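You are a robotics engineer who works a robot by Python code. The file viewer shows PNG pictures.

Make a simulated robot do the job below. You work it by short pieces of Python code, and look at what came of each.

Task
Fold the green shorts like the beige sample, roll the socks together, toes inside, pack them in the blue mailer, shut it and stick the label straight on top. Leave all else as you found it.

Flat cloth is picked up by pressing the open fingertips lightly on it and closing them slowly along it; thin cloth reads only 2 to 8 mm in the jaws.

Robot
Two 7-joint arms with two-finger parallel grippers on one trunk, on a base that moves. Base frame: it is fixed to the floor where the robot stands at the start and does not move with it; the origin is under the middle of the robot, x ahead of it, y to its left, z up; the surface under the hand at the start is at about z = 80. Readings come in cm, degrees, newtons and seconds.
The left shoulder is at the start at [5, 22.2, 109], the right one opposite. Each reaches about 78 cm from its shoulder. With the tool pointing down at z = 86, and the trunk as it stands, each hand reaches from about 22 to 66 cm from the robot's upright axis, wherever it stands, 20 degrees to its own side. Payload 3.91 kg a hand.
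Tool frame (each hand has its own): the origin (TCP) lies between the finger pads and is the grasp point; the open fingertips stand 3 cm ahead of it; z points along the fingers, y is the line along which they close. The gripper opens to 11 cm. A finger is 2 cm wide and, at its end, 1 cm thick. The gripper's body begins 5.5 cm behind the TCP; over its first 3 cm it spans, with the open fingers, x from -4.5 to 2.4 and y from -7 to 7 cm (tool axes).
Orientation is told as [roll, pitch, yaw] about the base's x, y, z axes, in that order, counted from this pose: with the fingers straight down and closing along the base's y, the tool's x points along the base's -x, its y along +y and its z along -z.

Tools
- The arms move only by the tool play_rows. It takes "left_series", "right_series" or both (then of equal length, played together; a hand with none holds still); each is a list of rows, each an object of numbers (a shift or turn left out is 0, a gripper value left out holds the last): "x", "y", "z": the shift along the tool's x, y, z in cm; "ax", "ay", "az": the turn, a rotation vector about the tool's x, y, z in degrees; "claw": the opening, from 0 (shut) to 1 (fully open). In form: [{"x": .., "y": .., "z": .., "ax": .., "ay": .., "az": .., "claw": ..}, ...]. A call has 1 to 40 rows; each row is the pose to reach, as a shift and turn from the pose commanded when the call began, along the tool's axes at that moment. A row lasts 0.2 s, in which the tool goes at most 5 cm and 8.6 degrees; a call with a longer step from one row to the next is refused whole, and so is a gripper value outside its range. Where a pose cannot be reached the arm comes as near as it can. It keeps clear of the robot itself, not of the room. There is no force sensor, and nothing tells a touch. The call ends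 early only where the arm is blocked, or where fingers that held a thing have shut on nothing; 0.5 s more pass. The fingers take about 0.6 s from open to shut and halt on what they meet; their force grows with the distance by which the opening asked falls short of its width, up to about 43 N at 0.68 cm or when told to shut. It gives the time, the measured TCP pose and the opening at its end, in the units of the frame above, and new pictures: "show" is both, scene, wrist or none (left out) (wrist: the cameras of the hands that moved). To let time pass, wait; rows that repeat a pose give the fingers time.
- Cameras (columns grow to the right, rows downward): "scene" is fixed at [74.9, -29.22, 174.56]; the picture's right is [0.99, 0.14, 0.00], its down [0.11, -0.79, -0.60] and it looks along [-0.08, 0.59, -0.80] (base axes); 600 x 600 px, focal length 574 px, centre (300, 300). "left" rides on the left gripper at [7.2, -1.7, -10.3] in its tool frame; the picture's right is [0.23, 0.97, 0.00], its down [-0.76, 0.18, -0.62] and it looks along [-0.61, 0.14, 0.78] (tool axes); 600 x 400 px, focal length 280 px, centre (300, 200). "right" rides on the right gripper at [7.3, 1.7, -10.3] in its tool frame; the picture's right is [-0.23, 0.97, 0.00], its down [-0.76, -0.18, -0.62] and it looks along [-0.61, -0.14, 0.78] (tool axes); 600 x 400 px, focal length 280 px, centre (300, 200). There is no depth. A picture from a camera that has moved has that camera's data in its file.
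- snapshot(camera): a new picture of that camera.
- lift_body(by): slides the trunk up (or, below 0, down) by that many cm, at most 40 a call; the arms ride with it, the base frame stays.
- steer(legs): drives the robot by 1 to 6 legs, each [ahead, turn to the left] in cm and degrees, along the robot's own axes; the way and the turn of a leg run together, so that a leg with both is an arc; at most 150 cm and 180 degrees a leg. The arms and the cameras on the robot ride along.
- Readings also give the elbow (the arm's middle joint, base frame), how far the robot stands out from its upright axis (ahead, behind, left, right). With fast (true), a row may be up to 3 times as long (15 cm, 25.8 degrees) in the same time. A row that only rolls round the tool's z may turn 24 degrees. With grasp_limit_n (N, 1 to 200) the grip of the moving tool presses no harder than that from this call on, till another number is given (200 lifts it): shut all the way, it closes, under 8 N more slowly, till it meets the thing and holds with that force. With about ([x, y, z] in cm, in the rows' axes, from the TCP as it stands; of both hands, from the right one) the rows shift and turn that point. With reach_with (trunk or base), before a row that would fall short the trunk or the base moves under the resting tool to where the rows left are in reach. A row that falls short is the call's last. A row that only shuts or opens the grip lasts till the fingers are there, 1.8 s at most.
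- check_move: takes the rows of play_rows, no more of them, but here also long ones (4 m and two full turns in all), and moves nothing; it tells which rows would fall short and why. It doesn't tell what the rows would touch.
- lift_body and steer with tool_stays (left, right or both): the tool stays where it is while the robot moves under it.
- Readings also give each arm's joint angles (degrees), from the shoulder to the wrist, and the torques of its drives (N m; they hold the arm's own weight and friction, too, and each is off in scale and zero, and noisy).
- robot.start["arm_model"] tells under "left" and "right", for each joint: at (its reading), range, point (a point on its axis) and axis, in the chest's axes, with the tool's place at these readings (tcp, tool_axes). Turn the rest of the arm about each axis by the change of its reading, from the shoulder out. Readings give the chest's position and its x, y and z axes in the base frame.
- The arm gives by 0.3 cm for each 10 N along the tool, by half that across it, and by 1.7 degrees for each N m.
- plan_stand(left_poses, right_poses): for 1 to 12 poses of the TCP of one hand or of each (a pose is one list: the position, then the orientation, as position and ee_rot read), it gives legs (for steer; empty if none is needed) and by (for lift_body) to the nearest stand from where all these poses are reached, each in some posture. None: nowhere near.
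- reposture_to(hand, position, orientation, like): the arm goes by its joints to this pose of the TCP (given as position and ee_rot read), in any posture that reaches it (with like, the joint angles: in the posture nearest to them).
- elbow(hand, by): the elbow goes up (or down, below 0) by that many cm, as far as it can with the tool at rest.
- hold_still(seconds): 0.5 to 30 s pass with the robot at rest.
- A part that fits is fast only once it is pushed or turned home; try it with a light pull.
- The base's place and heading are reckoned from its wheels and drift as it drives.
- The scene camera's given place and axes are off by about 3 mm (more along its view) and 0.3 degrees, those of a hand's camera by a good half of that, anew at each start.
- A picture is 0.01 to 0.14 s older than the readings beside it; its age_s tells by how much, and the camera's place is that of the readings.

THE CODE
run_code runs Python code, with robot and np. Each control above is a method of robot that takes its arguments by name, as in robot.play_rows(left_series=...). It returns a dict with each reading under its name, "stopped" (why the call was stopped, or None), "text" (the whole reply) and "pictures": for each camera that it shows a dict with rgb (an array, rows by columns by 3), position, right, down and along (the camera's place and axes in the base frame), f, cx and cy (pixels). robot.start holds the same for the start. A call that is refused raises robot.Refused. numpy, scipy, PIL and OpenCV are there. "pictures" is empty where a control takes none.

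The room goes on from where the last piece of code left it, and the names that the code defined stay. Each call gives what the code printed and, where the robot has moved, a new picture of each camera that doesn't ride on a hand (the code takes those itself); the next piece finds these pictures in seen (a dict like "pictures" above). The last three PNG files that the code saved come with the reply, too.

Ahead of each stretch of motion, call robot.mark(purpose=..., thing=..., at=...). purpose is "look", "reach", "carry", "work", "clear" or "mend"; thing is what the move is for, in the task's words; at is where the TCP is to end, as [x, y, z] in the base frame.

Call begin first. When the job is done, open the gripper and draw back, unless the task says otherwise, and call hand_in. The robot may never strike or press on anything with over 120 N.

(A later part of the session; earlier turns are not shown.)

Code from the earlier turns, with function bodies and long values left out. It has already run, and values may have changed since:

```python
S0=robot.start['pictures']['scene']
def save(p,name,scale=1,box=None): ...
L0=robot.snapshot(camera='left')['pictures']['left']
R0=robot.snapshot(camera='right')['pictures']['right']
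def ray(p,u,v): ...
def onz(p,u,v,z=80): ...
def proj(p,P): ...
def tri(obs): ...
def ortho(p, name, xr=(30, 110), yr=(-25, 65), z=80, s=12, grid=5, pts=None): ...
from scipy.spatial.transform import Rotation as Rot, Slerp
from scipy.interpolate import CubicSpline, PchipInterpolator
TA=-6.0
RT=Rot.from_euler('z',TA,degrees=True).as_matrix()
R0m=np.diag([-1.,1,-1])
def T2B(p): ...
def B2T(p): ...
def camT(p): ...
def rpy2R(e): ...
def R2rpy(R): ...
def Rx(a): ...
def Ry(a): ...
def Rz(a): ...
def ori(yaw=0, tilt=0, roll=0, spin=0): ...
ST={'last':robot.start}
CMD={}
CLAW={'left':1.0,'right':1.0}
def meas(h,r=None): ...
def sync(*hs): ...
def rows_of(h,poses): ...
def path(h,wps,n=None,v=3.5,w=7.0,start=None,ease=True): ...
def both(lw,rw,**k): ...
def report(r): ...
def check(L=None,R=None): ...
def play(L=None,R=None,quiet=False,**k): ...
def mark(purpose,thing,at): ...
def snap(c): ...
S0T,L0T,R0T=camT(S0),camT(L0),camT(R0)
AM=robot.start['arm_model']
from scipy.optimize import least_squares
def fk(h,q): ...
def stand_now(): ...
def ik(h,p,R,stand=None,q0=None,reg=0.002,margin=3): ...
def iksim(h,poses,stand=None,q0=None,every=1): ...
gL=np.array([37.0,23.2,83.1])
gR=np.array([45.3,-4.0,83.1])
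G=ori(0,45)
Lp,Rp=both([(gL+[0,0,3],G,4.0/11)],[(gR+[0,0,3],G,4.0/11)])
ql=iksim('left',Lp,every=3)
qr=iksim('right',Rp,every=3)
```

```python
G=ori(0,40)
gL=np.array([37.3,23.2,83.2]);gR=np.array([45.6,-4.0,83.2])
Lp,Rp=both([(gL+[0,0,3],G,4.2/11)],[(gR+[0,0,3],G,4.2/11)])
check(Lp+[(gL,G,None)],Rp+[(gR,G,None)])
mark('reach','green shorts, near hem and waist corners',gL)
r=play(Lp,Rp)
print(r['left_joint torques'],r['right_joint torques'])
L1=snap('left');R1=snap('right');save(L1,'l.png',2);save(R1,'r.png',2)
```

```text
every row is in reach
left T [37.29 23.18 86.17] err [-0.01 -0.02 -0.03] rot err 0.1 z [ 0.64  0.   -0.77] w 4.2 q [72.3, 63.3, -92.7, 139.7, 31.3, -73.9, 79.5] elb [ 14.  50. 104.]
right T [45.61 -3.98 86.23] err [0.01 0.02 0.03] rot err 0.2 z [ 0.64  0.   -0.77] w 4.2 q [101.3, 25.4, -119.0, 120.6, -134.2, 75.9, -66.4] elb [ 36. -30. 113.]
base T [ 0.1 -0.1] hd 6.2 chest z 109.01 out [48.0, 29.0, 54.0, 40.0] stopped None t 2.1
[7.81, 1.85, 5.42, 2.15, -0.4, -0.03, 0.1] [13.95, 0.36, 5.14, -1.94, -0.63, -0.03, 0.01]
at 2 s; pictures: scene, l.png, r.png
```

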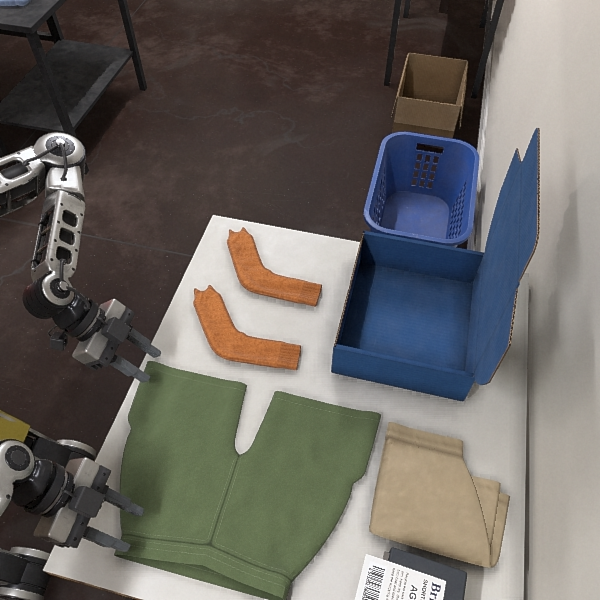

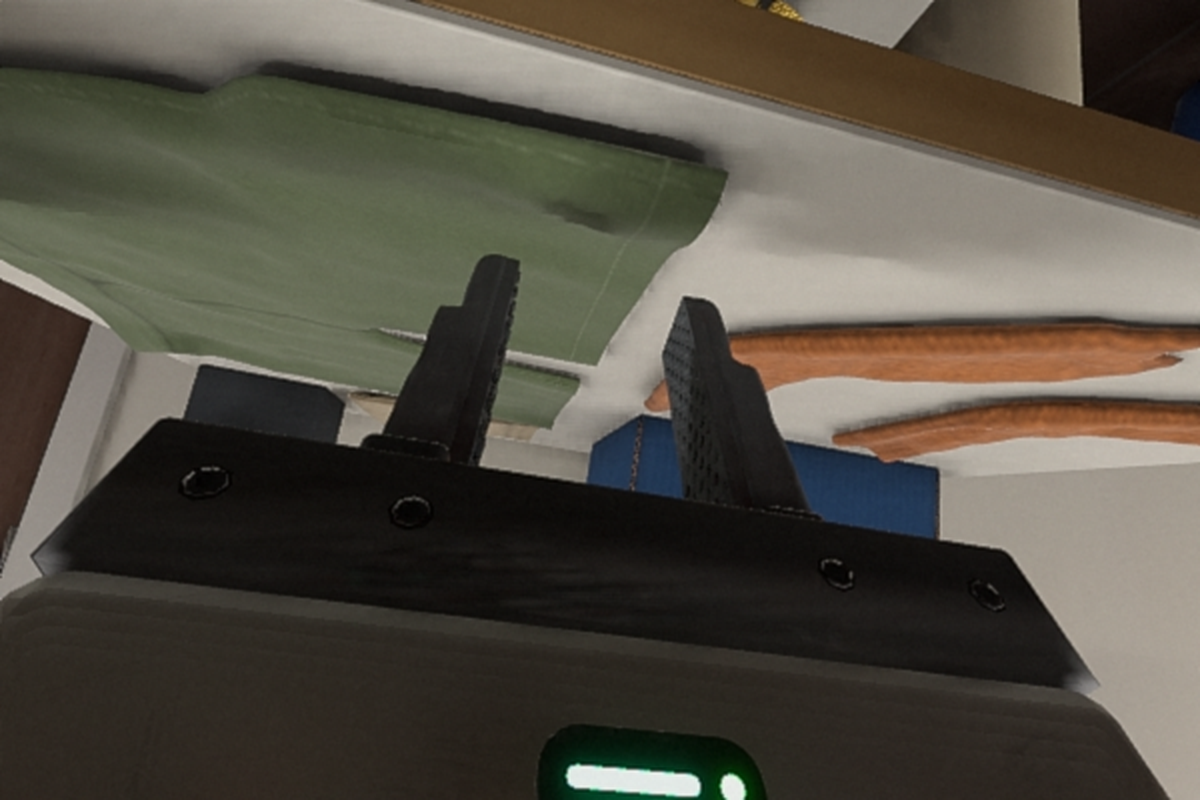

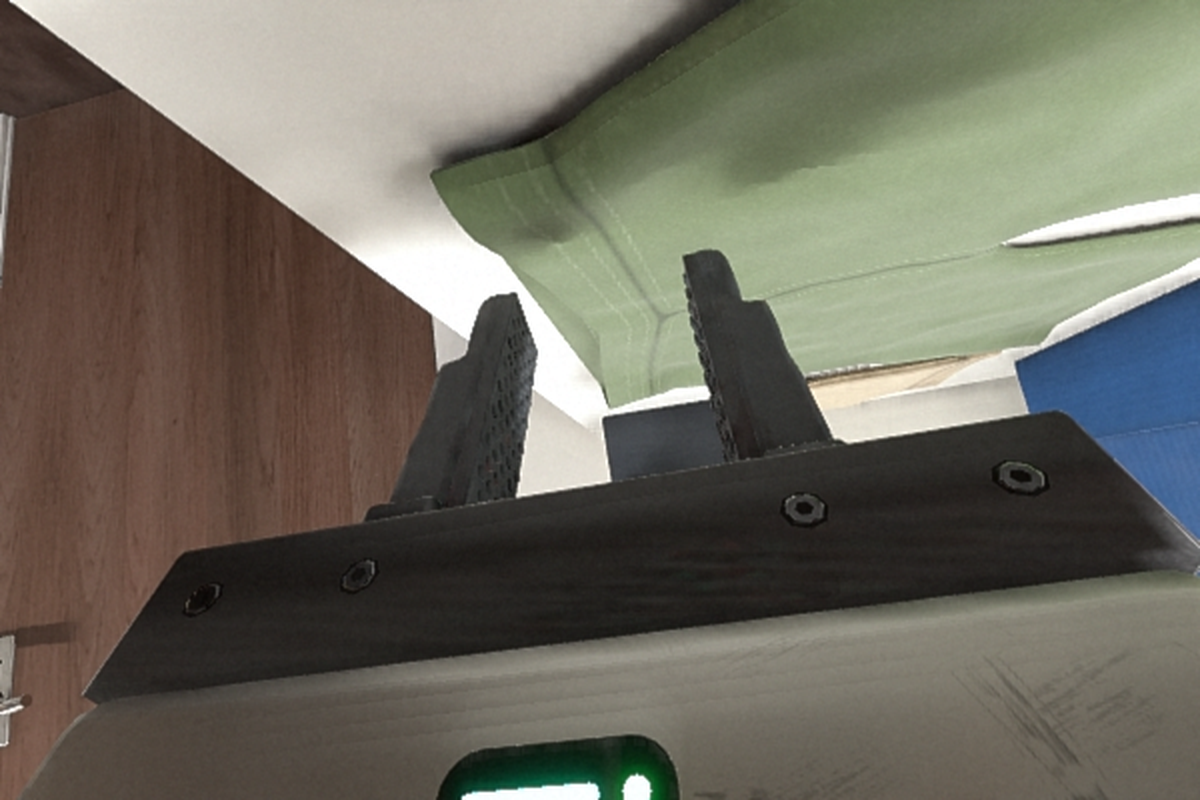

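```python
print(L1['position'],R1['position'])
for nm,(u,v) in dict(a=(1080,0),b=(1082,104),c=(893,48),d=(932,0),e=(780,8),f=(1185,110),tb=(1000,80),tt=(1000,160),tw=(1000,168)).items():
    o,d=ray(L1,u/2,v/2);print(nm,np.round(d,2),'floor',np.round(onz(L1,u/2,v/2,0)),'u=35:',np.round(o+d*(35-o[0])/d[0],1),'u=105',np.round(o+d*(105-o[0])/d[0],1))
print('hem outer',tri([(S0T,297/2,722/2),(L1,728/2,171/2)]))
print('waist',tri([(R0T,491/2,222/2),(R1,431/2,176/2)]))
print('hem inner',tri([(L0T,387/2,356/2),(L1,597/2,365/2)]))
print('crotch',tri([(R0T,797/2,366/2),(R1,1002/2,243/2)]))
print('box corner',tri([(S0T,320+47/4,110+1047/4),(R1,1015/2,362/2),(L1,644/2,415/2)]))
for u,v in [(603,417),(708,402)]: print(np.round(onz(R1,u/2,v/2,80),1))
for u,v in [(200,364),(328,388),(345,402)]: print(np.round(onz(L1,u/2,v/2,80),1))
save(L1,'l.png',4,(330,0,600,90))
```

```text
[25.13295831 21.47475044 89.35      ] [33.41031599 -2.2701069  89.52      ]
a [ 0.46  0.57 -0.68] floor [85. 96.  0.] u=35: [35.  33.8 74.5] u=105 [105.  121.2 -30.6]
b [ 0.5   0.63 -0.6 ] floor [101. 115.   0.] u=35: [35.  33.7 77.7] u=105 [105.  120.5  -5. ]
c [ 0.59  0.42 -0.69] floor [101.  76.   0.] u=35: [35.  28.5 77.7] u=105 [105.   78.6  -4.9]
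d [ 0.53  0.44 -0.72] floor [91. 75.  0.] u=35: [35.  29.5 76. ] u=105 [105.   86.6 -18.7]
e [ 0.62  0.26 -0.74] floor [100.  53.  -0.] u=35: [35.  25.7 77.5] u=105 [105.   55.6  -6.3]
f [ 0.45  0.7  -0.56] floor [ 96. 132.   0.] u=35: [35.  36.9 76.9] u=105 [105.  146.  -11.1]
tb [ 0.54  0.54 -0.64] floor [101.  98.   0.] u=35: [35.  31.4 77.7] u=105 [105.  101.8  -4.9]
tt [ 0.58  0.59 -0.56] floor [118. 115.   0.] u=35: [35.  31.4 79.9] u=105 [105.  101.7  12.9]
tw [ 0.59  0.59 -0.55] floor [121. 117.   0.] u=35: [35.  31.4 80.1] u=105 [105.  101.6  14.6]
hem outer (array([36.42517883, 25.64745914, 80.99801593]), [0.3, 0.3])
waist (array([44.84939792, -7.16984455, 80.80849818]), [0.01, 0.01])
hem inner (array([55.80257403, 25.58269432, 80.67022696]), [0.02, 0.02])
crotch (array([58.67060363, 12.64171563, 80.3769893 ]), [0.02, 0.02])
box corner (array([72.90887783, 28.16490135, 82.12520951]), [3.63, 7.6, 4.99])
[85.  -9.6 80. ]
[87.   0.4 80. ]
[84.8 -9.7 80. ]
[86.   2.1 80. ]
[94.5  1.6 80. ]
at 2 s; pictures: l.png
```

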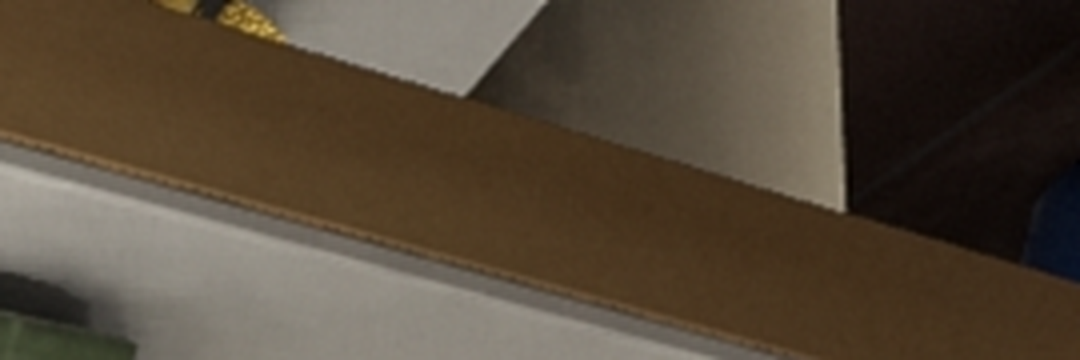

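```python
gL=np.array([37.3,22.6,83.0]);gR=np.array([45.6,-4.0,83.0])
Lp,Rp=both([(gL,G,None)],[(gR,G,None)],v=1.0)
r=play(Lp,Rp)
print(r['left_joint torques'],r['right_joint torques'])
L2=snap('left');R2=snap('right');save(L2,'l.png',2);save(R2,'r.png',2)
```

```text
left T [37.33 22.63 83.17] err [0.03 0.03 0.17] rot err 0.1 z [ 0.64  0.   -0.77] w 4.2 q [69.5, 60.8, -96.8, 137.1, 24.7, -72.3, 82.6] elb [ 15.  49. 103.]
right T [45.62 -3.98 83.15] err [0.02 0.02 0.15] rot err 0.3 z [ 0.64  0.   -0.76] w 4.2 q [97.2, 24.2, -121.3, 118.3, -139.0, 75.0, -64.2] elb [ 36. -29. 111.]
base T [ 0.1 -0.1] hd 6.2 chest z 108.96 out [48.0, 29.0, 53.0, 40.0] stopped None t 3.5
[6.65, 1.7, 4.21, 1.91, -0.19, 0.11, 0.16] [12.18, -0.61, 3.85, -1.81, -0.4, -0.23, 0.15]
at 3 s; pictures: scene, l.png, r.png
```

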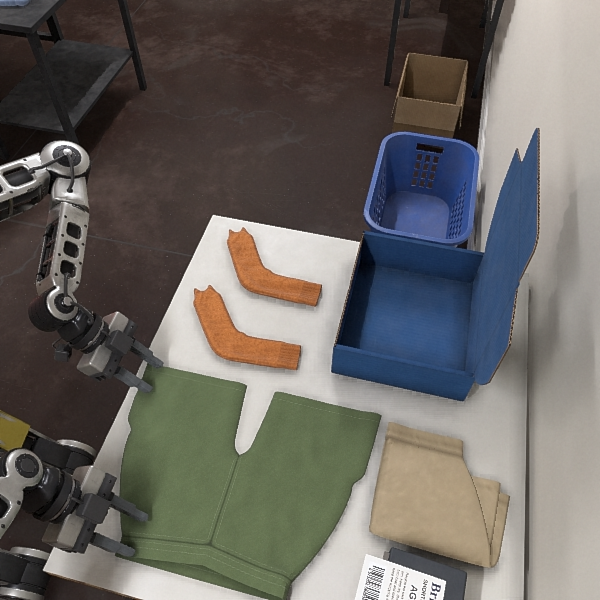

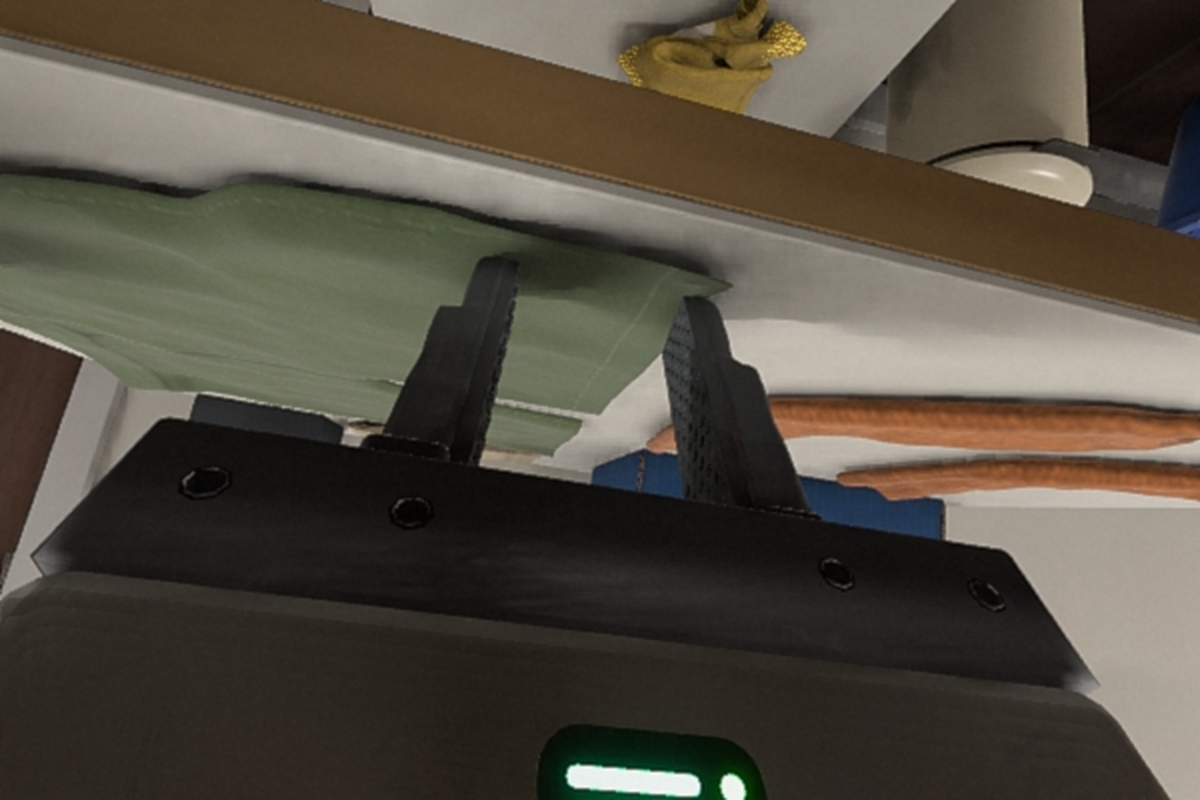

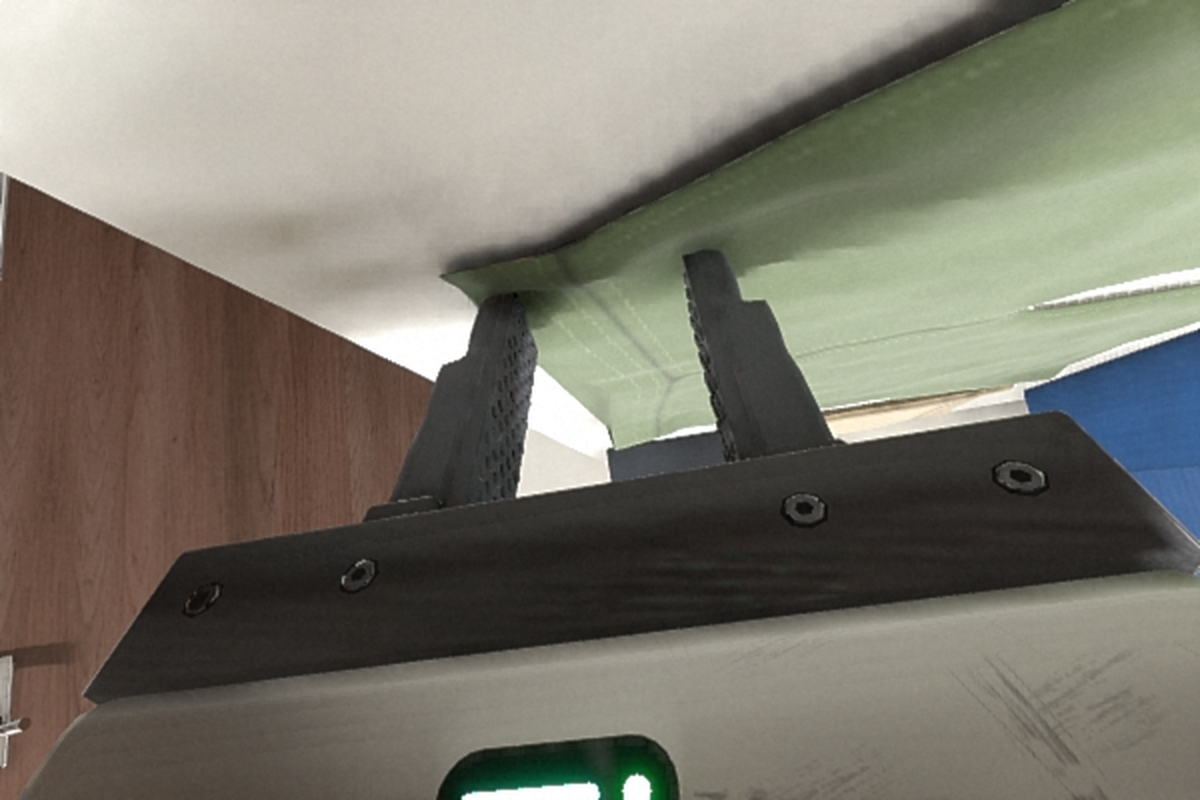

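```python
Lp=path('left',[(gL+[0,-1.2,0],G,0)],n=8,ease=False);Rp=path('right',[(gR+[0,1.2,0],G,0)],n=8,ease=False)
Lp+=[(Lp[-1][0],G,0)];Rp+=[(Rp[-1][0],G,0)]
Lp+=path('left',[(gL+[0.6,-1.0,3],G,None)],n=4,start=Lp[-1]);Rp+=path('right',[(gR+[0.6,1.0,3],G,None)],n=4,start=Rp[-1])
mark('work','fold green shorts, near leg onto far leg',gL+[0.6,-1,3])
r=play(Lp,Rp)
L2=snap('left');R2=snap('right');save(L2,'l.png',2);save(R2,'r.png',2)
```

```text
left T [37.91 21.54 86.  ] err [ 0.01 -0.06 -0.  ] rot err 0.1 z [ 0.64  0.   -0.77] w 0.73 q [72.7, 58.9, -93.1, 138.4, 30.9, -76.3, 81.4] elb [ 16.  49. 104.]
right T [46.15 -3.01 86.  ] err [-0.05 -0.01 -0.  ] rot err 0.1 z [ 0.64  0.   -0.77] w 0.21 q [100.4, 23.7, -118.1, 118.2, -133.7, 75.9, -66.8] elb [ 36. -29. 113.]
base T [ 0.1 -0.1] hd 6.2 chest z 108.94 out [48.0, 29.0, 53.0, 39.0] stopped None t 6.3
at 7 s; pictures: scene, l.png, r.png
```

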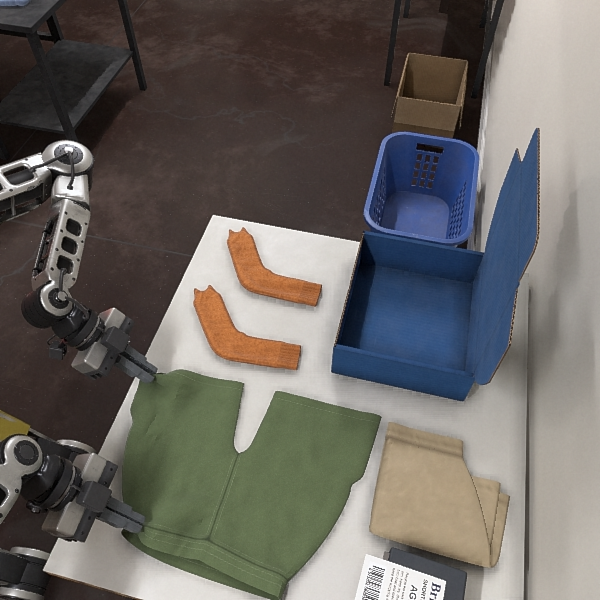

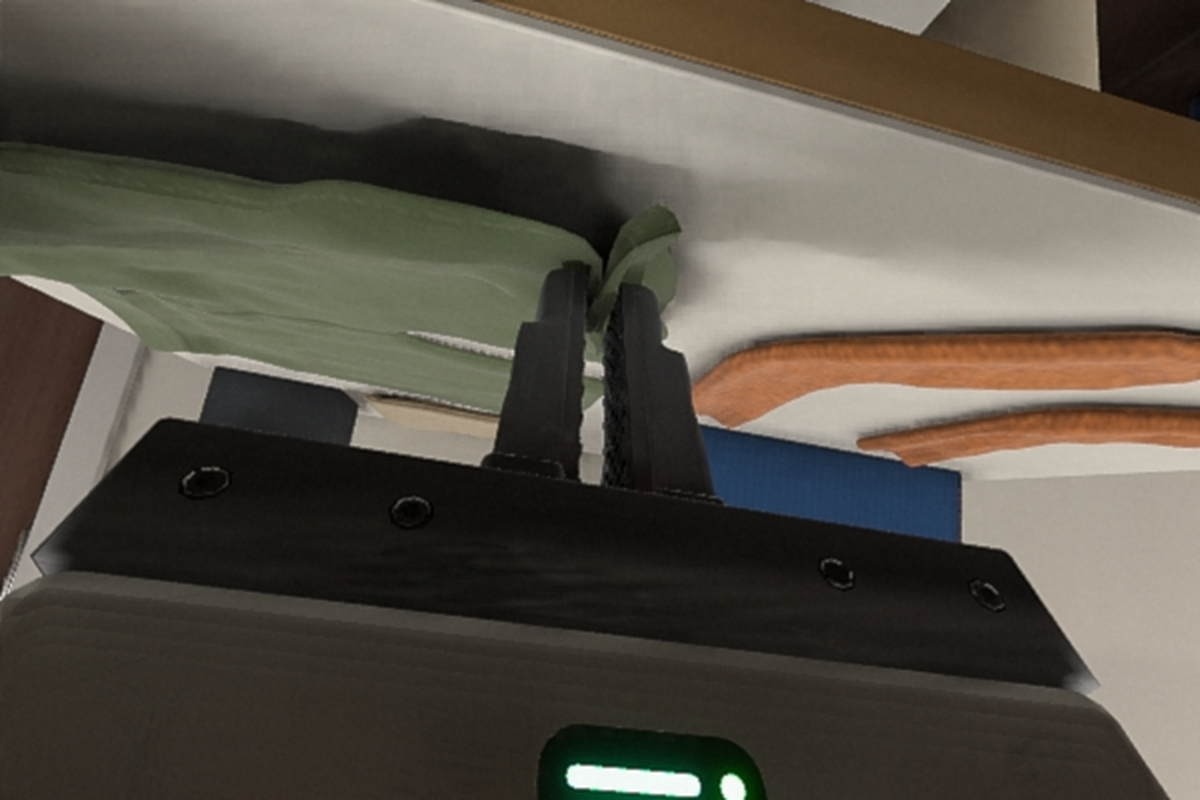

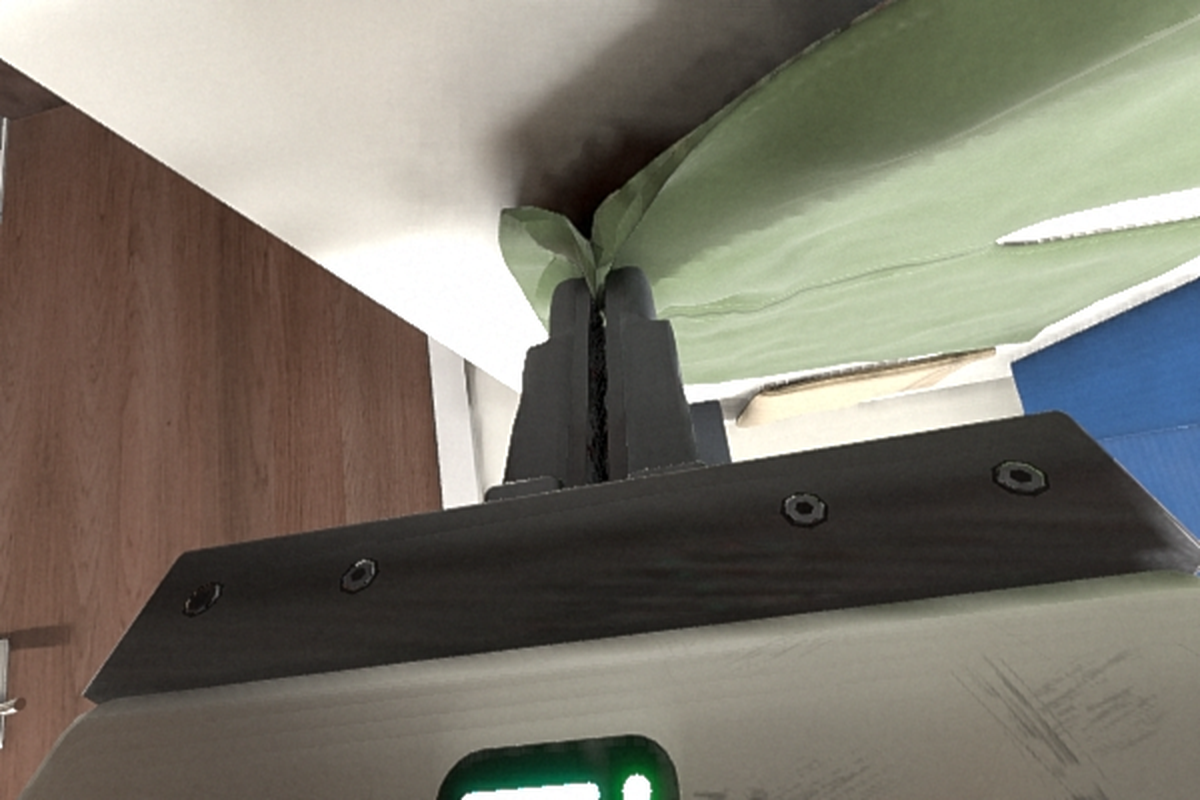

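```python
TIP=np.array([0.5,0,2.7])
def tcp(tip,R,off=TIP): return np.array(tip,float)-R@off
def arc(uc,rad,v,a0,a1,t0,t1,n,zc=80.3):
    out=[]
    for s in np.linspace(0,1,n+1)[1:]:
        a=np.radians(a0+(a1-a0)*s);R=ori(0,t0+(t1-t0)*s)
        out.append((tcp([uc-rad*np.cos(a),v,zc+rad*np.sin(a)],R),R,None))
    return out
lw=arc(57.8,19.0,21.7,10,90,40,18,5);rw=arc(57.6,10.6,-3.0,16,90,40,18,5)
Lp,Rp=both(lw,rw,v=2.8)
print(len(Lp));check(Lp,Rp)
mark('work','fold green shorts, near leg onto far leg',lw[-1][0])
r=play(Lp,Rp)
S=snap('scene');ortho(S,'o0.png',xr=(30,110),yr=(-15,45),z=80.7,s=13)
L2=snap('left');R2=snap('right');save(L2,'l.png',1.5);save(R2,'r.png',1.5)
```

```text
13
every row is in reach
left T [ 57.48  21.68 101.96] err [ 0.04 -0.02 -0.06] rot err 0.2 z [ 0.31  0.   -0.95] w 0.42 q [96.8, 27.1, -79.7, 70.4, 80.3, -90.3, 36.7] elb [ 28.  37. 113.]
right T [57.25 -2.96 93.64] err [0.01 0.04 0.02] rot err 0.1 z [ 0.31  0.   -0.95] w 0.21 q [103.3, 20.3, -105.6, 78.4, -91.8, 73.8, -115.2] elb [ 36. -27. 115.]
base T [ 0.1 -0.1] hd 6.2 chest z 109.11 out [62.0, 29.0, 41.0, 38.0] stopped None t 9.7
at 10 s; pictures: scene, o0.png, l.png, r.png
```

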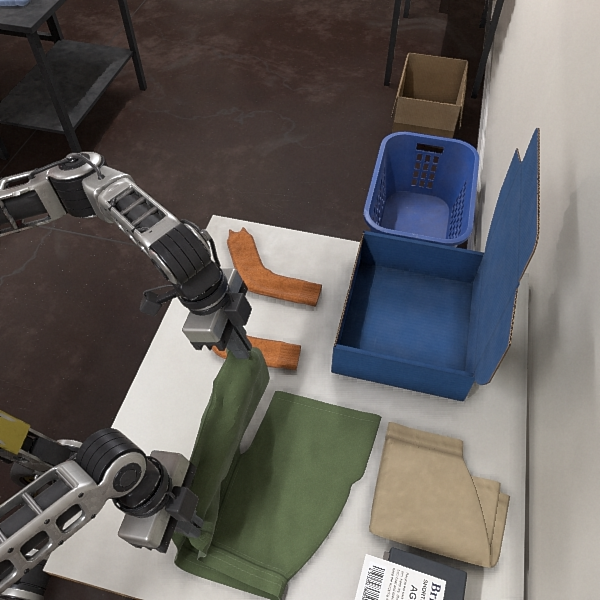

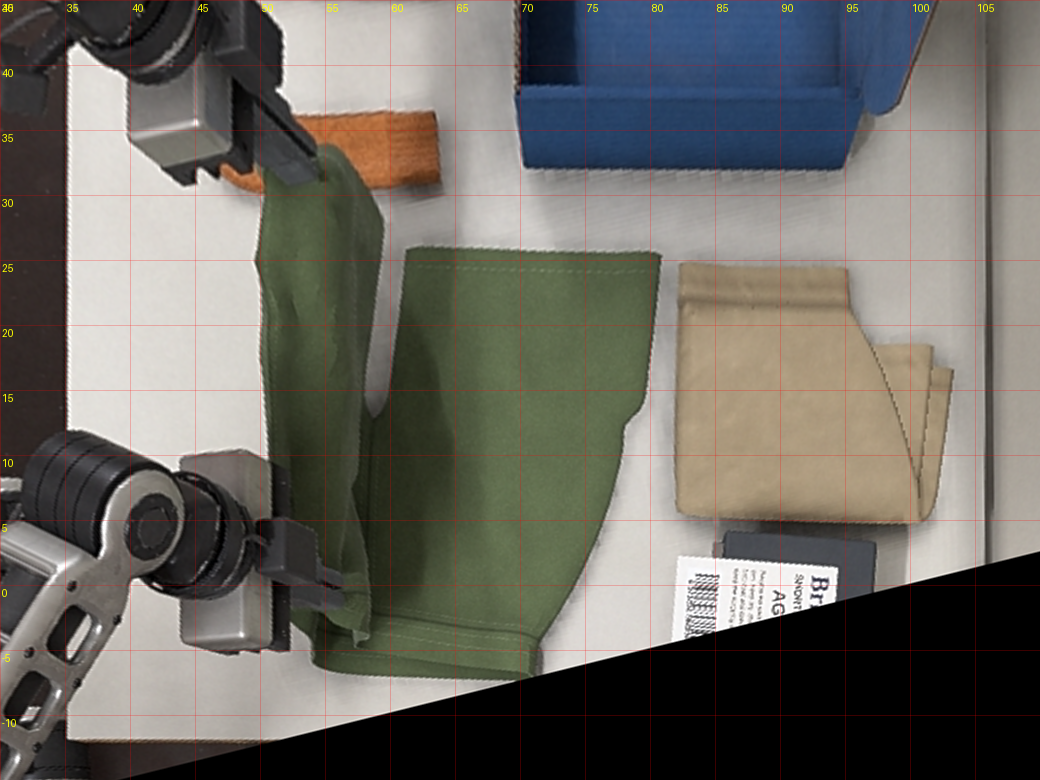

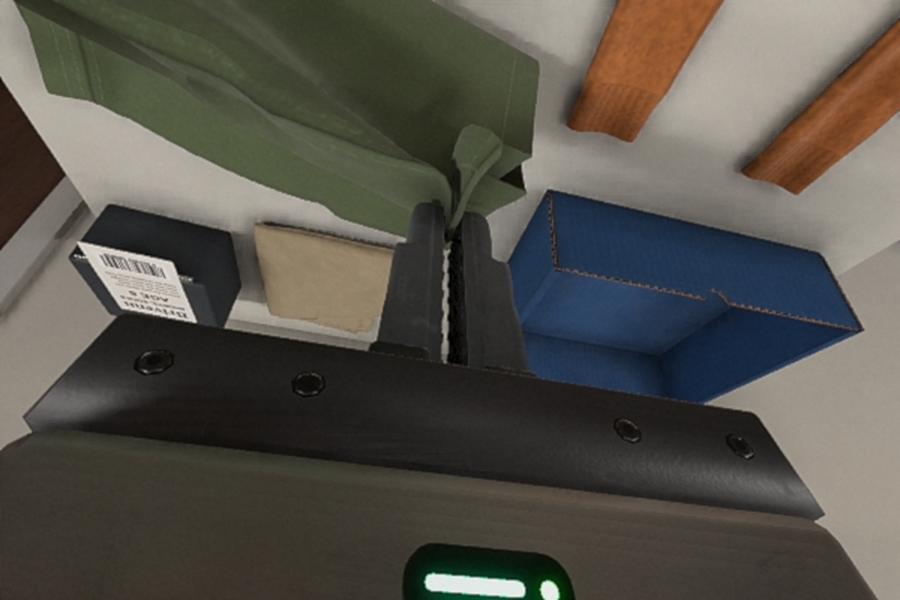

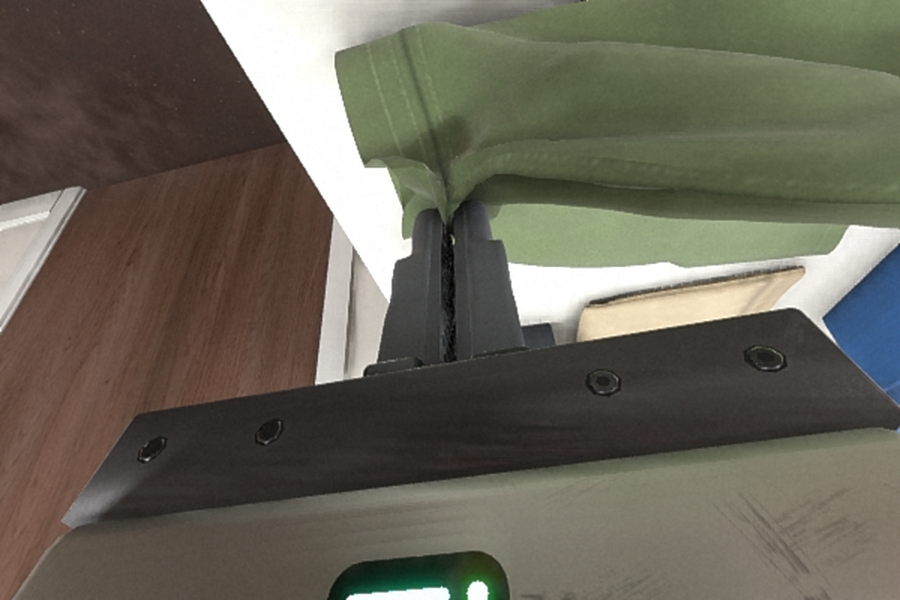

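```python
def simlegs(legs,st=None,n=4):
    u,v,h,z=st or stand_now();out=[]
    for d,a in legs:
        for i in range(n):
            da=a/n;dd=d/n
            ch=dd if abs(da)<1e-6 else 2*dd/np.radians(da)*np.sin(np.radians(da)/2)
            u+=ch*np.cos(np.radians(h+da/2));v+=ch*np.sin(np.radians(h+da/2));h+=da
            out.append((u,v,h,z))
    return out
legs=[[8,40],[10,0],[6.5,-48]]
ql=ST['last']['left_joint angles'];qr=ST['last']['right_joint angles']
for st in simlegs(legs):
    ql,e1,e2,_=ik('left',*CMD['left'],st,ql);qr,e3,e4,_=ik('right',*CMD['right'],st,qr)
    print(np.round(st,1),np.round(ql).astype(int),e1,e2,np.round(qr).astype(int),e3,e4)
save(S,'c1.png',5,(0,380,130,600))
for z in (55,60,65,70,75,80): print(z,np.round(onz(S,27,424,z),1),np.round(onz(S,20,450,z),1))
print(proj(S,[[0,20,10],[0,-20,10],[10,0,78],[15,0,78]]))
```

```text
[  2.    0.4  16.  109.1] [ 97  13 -80  63  81 -89  33] 0.0 0.0 [ 107   38 -109   96  -95   76 -105] 0.0 0.0
[  3.8   1.1  26.  109.1] [ 98  -1 -80  53  82 -87  29] 0.0 0.0 [ 111   57 -111  112  -98   80  -99] 0.0 0.0
[  5.5   2.1  36.  109.1] [ 99 -17 -79  42  83 -86  23] 0.0 0.0 [ 115   77 -111  125 -102   87  -96] 0.0 0.0
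[  7.    3.4  46.  109.1] [105 -20 -90  50  96 -74  25] 1.9 5.0 [ 115  100 -107  136 -105   96  -99] 0.0 0.0
[  8.8   5.2  46.  109.1] [106 -20 -90  54  97 -75  29] 1.4 3.7 [ 116  106 -105  141 -105   98 -101] 0.0 0.0
[ 10.5   7.   46.  109.1] [108 -20 -90  58  97 -76  33] 0.99 2.6 [ 122  110 -108  141 -103  103 -105] 0.91 2.4
[ 12.2   8.8  46.  109.1] [109 -20 -90  62  98 -76  38] 0.69 1.8 [ 132  116 -112  141 -102  109 -110] 1.85 5.0
[ 14.   10.6  46.  109.1] [111 -20 -90  67  98 -76  42] 0.48 1.3 [ 131  121 -108  141  -99  112 -115] 2.7 7.4
[ 15.2  11.7  34.  109.1] [112  -7 -93  80  98 -78  54] 0.0 0.0 [ 139  102 -126  141  -99  102 -106] 1.89 5.1
[ 16.7  12.4  22.  109.1] [114   8 -95  96  97 -79  67] 0.0 0.0 [ 135   79 -130  141  -98   85  -98] 0.63 1.7
[ 18.2  12.9  10.  109.1] [117  22 -97 110  97 -81  78] 0.0 0.0 [ 128   60 -125  137  -97   74  -95] 0.0 0.0
[ 19.8  13.   -2.  109.1] [121  36 -99 124  98 -84  88] 0.0 0.0 [ 122   44 -119  130  -95   68  -97] 0.0 0.0
55 [ 5.  17.3 55. ] [ 6.6 11.5 55. ]
60 [ 8.  15.7 60. ] [ 9.6 10.1 60. ]
65 [11.  14.1 65. ] [12.6  8.7 65. ]
70 [14.1 12.5 70. ] [15.5  7.4 70. ]
75 [17.1 10.9 75. ] [18.5  6.  75. ]
80 [20.1  9.3 80. ] [21.5  4.6 80. ]
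[[ 7.53207079e+01  4.77949420e+02]
 [ 3.99861099e-01  6.30956053e+02]
 [-4.90423309e+01  4.64101632e+02]
 [-2.33688930e+01  4.70905607e+02]]
at 10 s; pictures: c1.png
```

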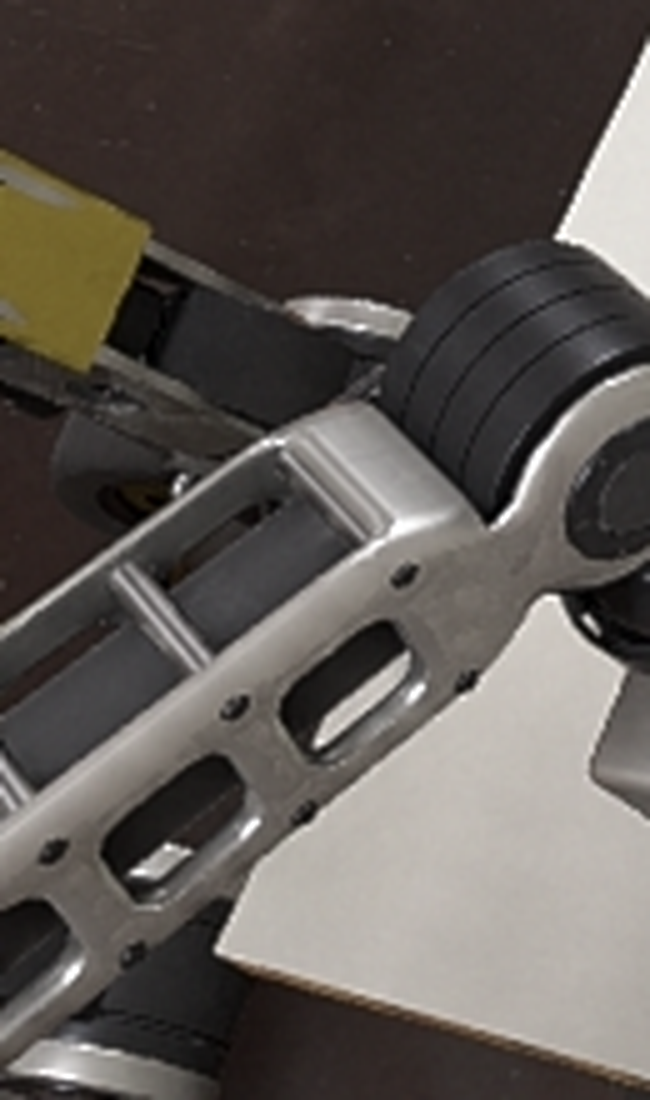

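```python
legs=[[4,24],[14,0],[5.5,-28]]
ql=ST['last']['left_joint angles'];qr=ST['last']['right_joint angles']
for st in simlegs(legs,n=3):
    ql,e1,e2,_=ik('left',*CMD['left'],st,ql);qr,e3,e4,_=ik('right',*CMD['right'],st,qr)
    print(np.round(st,1),np.round(ql).astype(int),e1,e2,np.round(qr).astype(int),e3,e4)
for t in (0,-8,-15):
    R=ori(0,t);print(t,ik('left',tcp([78,21.7,82],R),R,st,ql)[:3],ik('right',tcp([69,-3,82],R),R,st,qr)[1:3])
```

```text
[  1.3   0.2  14.  109.1] [ 97  15 -80  63  81 -89  33] 0.0 0.0 [ 106   34 -108   92  -94   75 -108] 0.0 0.0
[  2.6   0.6  22.  109.1] [ 98   3 -80  55  81 -88  29] 0.0 0.0 [ 109   49 -110  105  -97   78 -102] 0.0 0.0
[  3.8   1.2  30.  109.1] [ 99  -9 -79  45  82 -86  24] 0.0 0.0 [ 113   64 -112  116 -100   82  -98] 0.0 0.0
[  7.8   3.6  30.  109.1] [ 98  -3 -79  64  82 -88  36] 0.0 0.0 [ 114   70 -112  126 -101   85  -94] 0.0 0.0
[ 11.8   5.9  30.  109.1] [ 98   1 -79  78  82 -90  46] 0.0 0.0 [ 116   77 -112  136 -101   88  -91] 0.0 0.0
[ 15.9   8.2  30.  109.1] [ 98   3 -78  89  83 -92  56] 0.0 0.0 [ 128   82 -121  141  -97   90  -92] 1.27 3.4
[ 17.5   9.   20.7 109.1] [ 98  15 -78 102  84 -95  66] 0.0 0.0 [ 127   68 -122  141  -97   82  -88] 0.41 1.1
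[ 19.3   9.5  11.3 109.1] [ 98  26 -76 114  86 -99  76] 0.0 0.0 [ 123   55 -119  139  -97   76  -86] 0.0 0.0
[ 21.1   9.7   2.  109.1] [  98   38  -74  126   89 -102   85] 0.0 0.0 [ 120   43 -115  135  -96   73  -87] 0.0 0.0
0 (array([ 82.15381863,  12.36160784, -85.49555363,  51.7966049 ,
        82.24394718, -87.46696094,  37.30690642]), 0.0, 0.0) (0.0, 0.0)
-8 (array([ 82.45313922,   3.19115046, -83.80994621,  31.97790154,
        84.7169708 , -93.79602442,  26.65461942]), 0.01, 0.0) (0.0, 0.0)
-15 (array([ 83.3872339 ,  -8.06088285, -82.22314103,   8.04858286,
        84.00376553, -97.43473933,  14.21493655]), 0.69, 1.9) (0.0, 0.0)
at 10 s; pictures: none, as the robot has not moved
```

```python
for legs in ([[3,27],[9,0],[12,-32]],[[3,25],[10,0],[11,-30]]):
  ql=ST['last']['left_joint angles'];qr=ST['last']['right_joint angles']
  for st in simlegs(legs,n=3):
    ql,e1,e2,_=ik('left',*CMD['left'],st,ql,margin=1);qr,e3,e4,_=ik('right',*CMD['right'],st,qr,margin=1)
    print(np.round(st,1),np.round(ql).astype(int),e1,e2,np.round(qr).astype(int),e3,e4)
```

```text
[  1.    0.2  15.  109.1] [ 97  13 -80  60  81 -89  32] 0.0 0.0 [ 106   36 -108   93  -94   75 -108] 0.0 0.0
[  1.9   0.5  24.  109.1] [ 98  -2 -80  47  81 -87  25] 0.0 0.0 [ 110   51 -111  105  -97   78 -102] 0.0 0.0
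[  2.8   1.   33.  109.1] [100 -19 -79  29  83 -85  15] 0.0 0.0 [ 113   68 -112  116 -100   83  -99] 0.0 0.0
[  5.3   2.6  33.  109.1] [ 99 -12 -79  47  82 -86  26] 0.0 0.0 [ 114   73 -112  123 -101   85  -97] 0.0 0.0
[  7.8   4.3  33.  109.1] [ 98  -8 -79  59  82 -88  34] 0.0 0.0 [ 115   77 -112  129 -102   87  -96] 0.0 0.0
[ 10.3   5.9  33.  109.1] [ 98  -5 -79  69  82 -89  41] 0.0 0.0 [ 116   82 -111  136 -102   90  -94] 0.0 0.0
[ 13.9   7.7  22.3 109.1] [ 98  11 -78  91  82 -93  57] 0.0 0.0 [ 114   69 -110  136 -100   85  -91] 0.0 0.0
[ 17.7   8.9  11.7 109.1] [ 98  26 -77 111  85 -98  72] 0.0 0.0 [ 112   56 -108  135  -99   82  -89] 0.0 0.0
[ 21.7   9.4   1.  109.1] [  99   40  -74  128   90 -102   86] 0.0 0.0 [ 110   43 -105  135  -98   80  -87] 0.0 0.0
[  1.    0.2  14.3 109.1] [ 97  14 -80  61  81 -89  32] 0.0 0.0 [ 106   35 -108   92  -94   75 -108] 0.0 0.0
[  1.9   0.5  22.7 109.1] [ 98   1 -80  50  81 -87  27] 0.0 0.0 [ 109   49 -110  104  -97   77 -103] 0.0 0.0
[  2.8   0.9  31.  109.1] [ 99 -14 -79  36  82 -85  19] 0.0 0.0 [ 113   64 -112  114 -100   82  -99] 0.0 0.0
[  5.7   2.7  31.  109.1] [ 98  -8 -79  53  82 -87  29] 0.0 0.0 [ 114   69 -112  122 -101   84  -97] 0.0 0.0
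[  8.5   4.4  31.  109.1] [ 98  -4 -79  65  82 -89  38] 0.0 0.0 [ 115   74 -112  129 -101   86  -94] 0.0 0.0
[ 11.4   6.1  31.  109.1] [ 98  -1 -79  75  82 -90  45] 0.0 0.0 [ 116   80 -112  136 -102   89  -93] 0.0 0.0
[ 14.7   7.7  21.  109.1] [ 98  14 -78  95  83 -94  60] 0.0 0.0 [ 114   67 -110  136 -100   85  -90] 0.0 0.0
[ 18.2   8.7  11.  109.1] [ 98  27 -76 113  85 -98  73] 0.0 0.0 [ 112   55 -108  136  -99   82  -88] 0.0 0.0
[ 21.8   9.1   1.  109.1] [  99   41  -74  128   91 -102   86] 0.0 0.0 [ 111   43 -105  135  -98   80  -86] 0.0 0.0
at 10 s; pictures: none, as the robot has not moved
```

```python
mark('work','fold green shorts, step up to reach the far leg',CMD['left'][0])
r=robot.steer(legs=[[3.5,26],[9.5,0],[11,-30]],tool_stays='both');ST['last']=r
report(r);print(r['text'])
sync()
S=snap('scene');ortho(S,'o0.png',xr=(30,110),yr=(-15,45),z=80.7,s=13)
L3=snap('left');R3=snap('right');save(L3,'l.png',1.5);save(R3,'r.png',1.5)
```

```text
left T [ 57.19  21.27 101.96] err [-0.25 -0.43 -0.06] rot err 0.2 z [ 0.31 -0.   -0.95] w 0.42 q [98.5, 9.8, -79.3, 90.4, 83.4, -92.2, 56.8] elb [ 35.  44. 114.]
right T [56.89 -3.36 93.64] err [-0.35 -0.36  0.02] rot err 0.4 z [ 0.31 -0.   -0.95] w 0.21 q [118.0, 70.8, -113.9, 136.9, -99.8, 84.9, -90.7] elb [ 48. -32. 114.]
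base T [13.9  7.8] hd 23.5 chest z 109.04 out [48.0, 29.0, 31.0, 56.0] stopped stopped in leg 3: the robot was blocked (the scanner: something stands in the base's way); the commanded pose is now the measured one t 20.1
clock: 20.1
left_position: [59.1, 15.18, 101.96]
left_ee_rot: [-0.1, -18.0, -6.2]
left_grip_width: 0.42
left_joint angles: [98.5, 9.8, -79.3, 90.4, 83.4, -92.2, 56.8]
left_joint torques: [13.35, 1.63, 6.52, -0.75, -0.2, 0.04, 0.06]
left_elbow: [39.5, 40.5, 113.8]
right_position: [56.23, -9.29, 93.64]
right_ee_rot: [0.1, -17.9, -6.4]
right_grip_width: 0.21
right_joint angles: [118.0, 70.8, -113.9, 136.9, -99.8, 84.9, -90.7]
right_joint torques: [9.21, -2.01, 4.63, -2.55, -0.42, -0.07, 0.03]
right_elbow: [44.2, -36.8, 113.7]
trunk travel left (down, up): [-33.2, 15.0]
robot x, y, heading: [14.62, 6.27, 17.5]
stands out: [48.0, 29.0, 31.0, 56.0]
chest position: [14.42, 6.01, 109.04]
chest axes: [[0.9541, 0.2995, 0.0], [-0.2995, 0.9541, 0.0], [0.0, 0.0, 1.0]]
stopped in leg 3: the robot was blocked (the scanner: something stands in the base's way); the commanded pose is now the measured one
at 20 s; pictures: scene, o0.png, l.png, r.png
```

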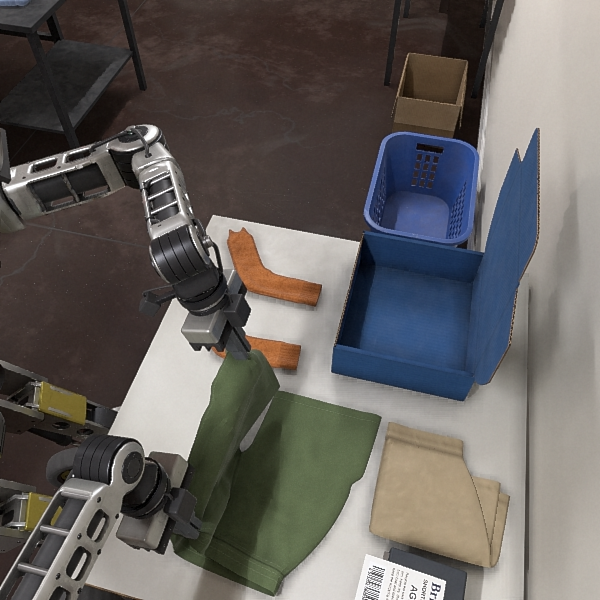

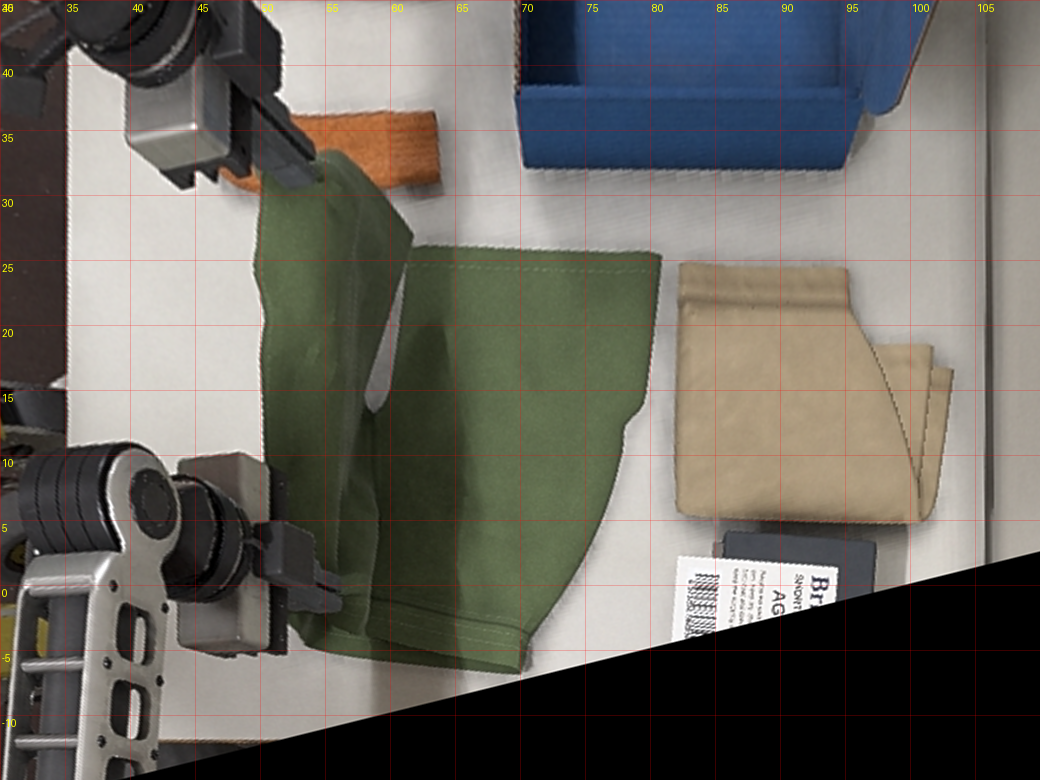

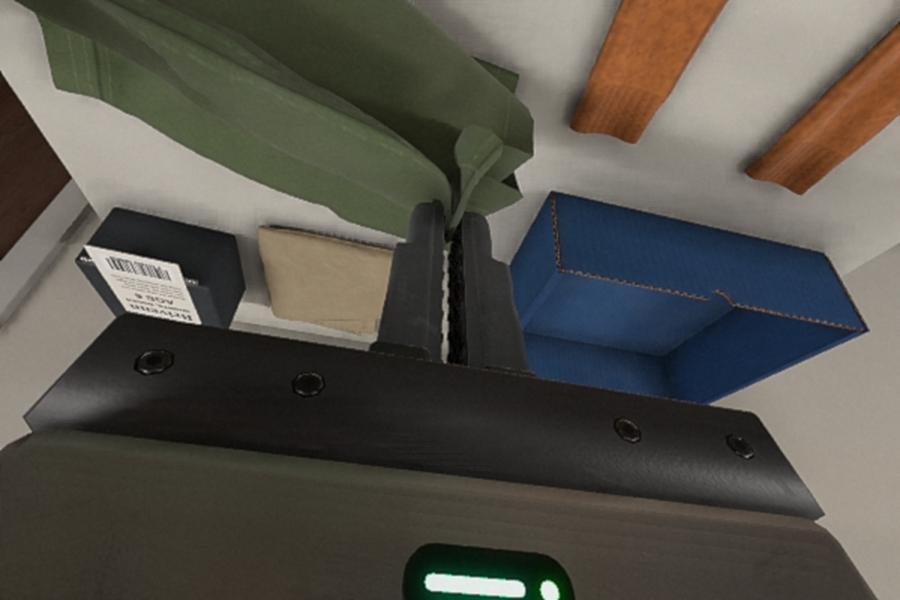

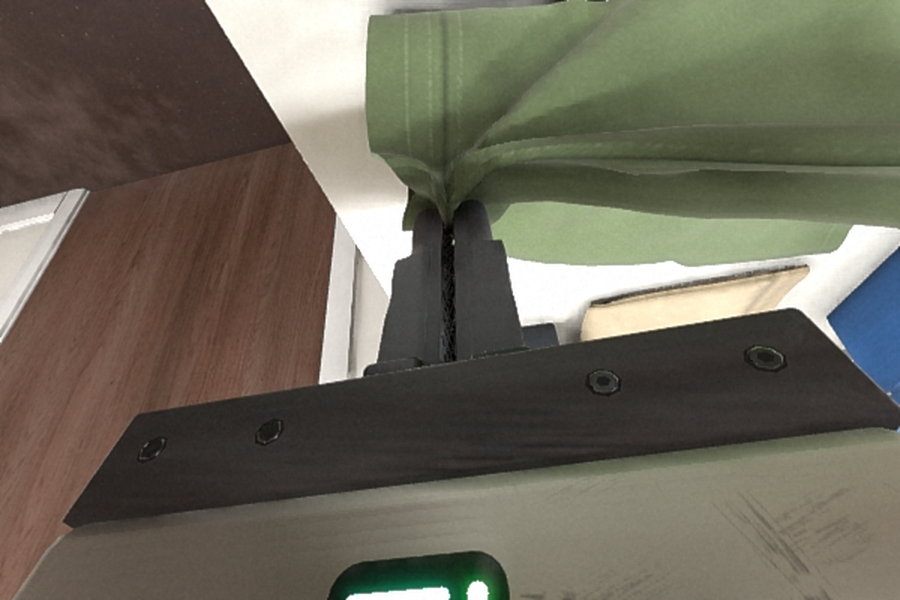

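```python
save(S,'c1.png',5,(0,340,170,600))
save(S,'c2.png',4,(150,330,400,600))
save(L3,'l.png',3,(150,0,450,200))
for z in (0,10,20): print(z,[np.round(onz(S,u,v,z),1) for u,v in [(47,467),(60,450),(57,482)]])
print(robot.plan_stand(left_poses=[list(T2B([78,21.7,85]))+[0,0,-6]],right_poses=[list(T2B([69,-3,85]))+[0,0,-6]])['text'])
print(robot.plan_stand(left_poses=[list(T2B([85,47,85]))+[0,0,-6]],right_poses=[list(T2B([85,30,85]))+[0,0,-6]])['text'])
print(robot.plan_stand(left_poses=[list(T2B([100,47,85]))+[0,0,-6]],right_poses=[list(T2B([100,30,85]))+[0,0,-6]])['text'])
```

```text
0 [array([-14.9,  23.5,  -0. ]), array([-13.7,  29.6,   0. ]), array([-9.6, 20. ,  0. ])]
10 [array([-9.6, 21. , 10. ]), array([-8.4, 26.6, 10. ]), array([-4.6, 17.6, 10. ])]
20 [array([-4.3, 18.4, 20. ]), array([-3.2, 23.7, 20. ]), array([ 0.4, 15.3, 20. ])]
legs: [[0.0, 26.6], [16.77, 0.0], [0.0, -56.6]]
by: -20.0
legs: None
by: None
legs: None
by: None
at 20 s; pictures: scene, c1.png, c2.png, l.png
```

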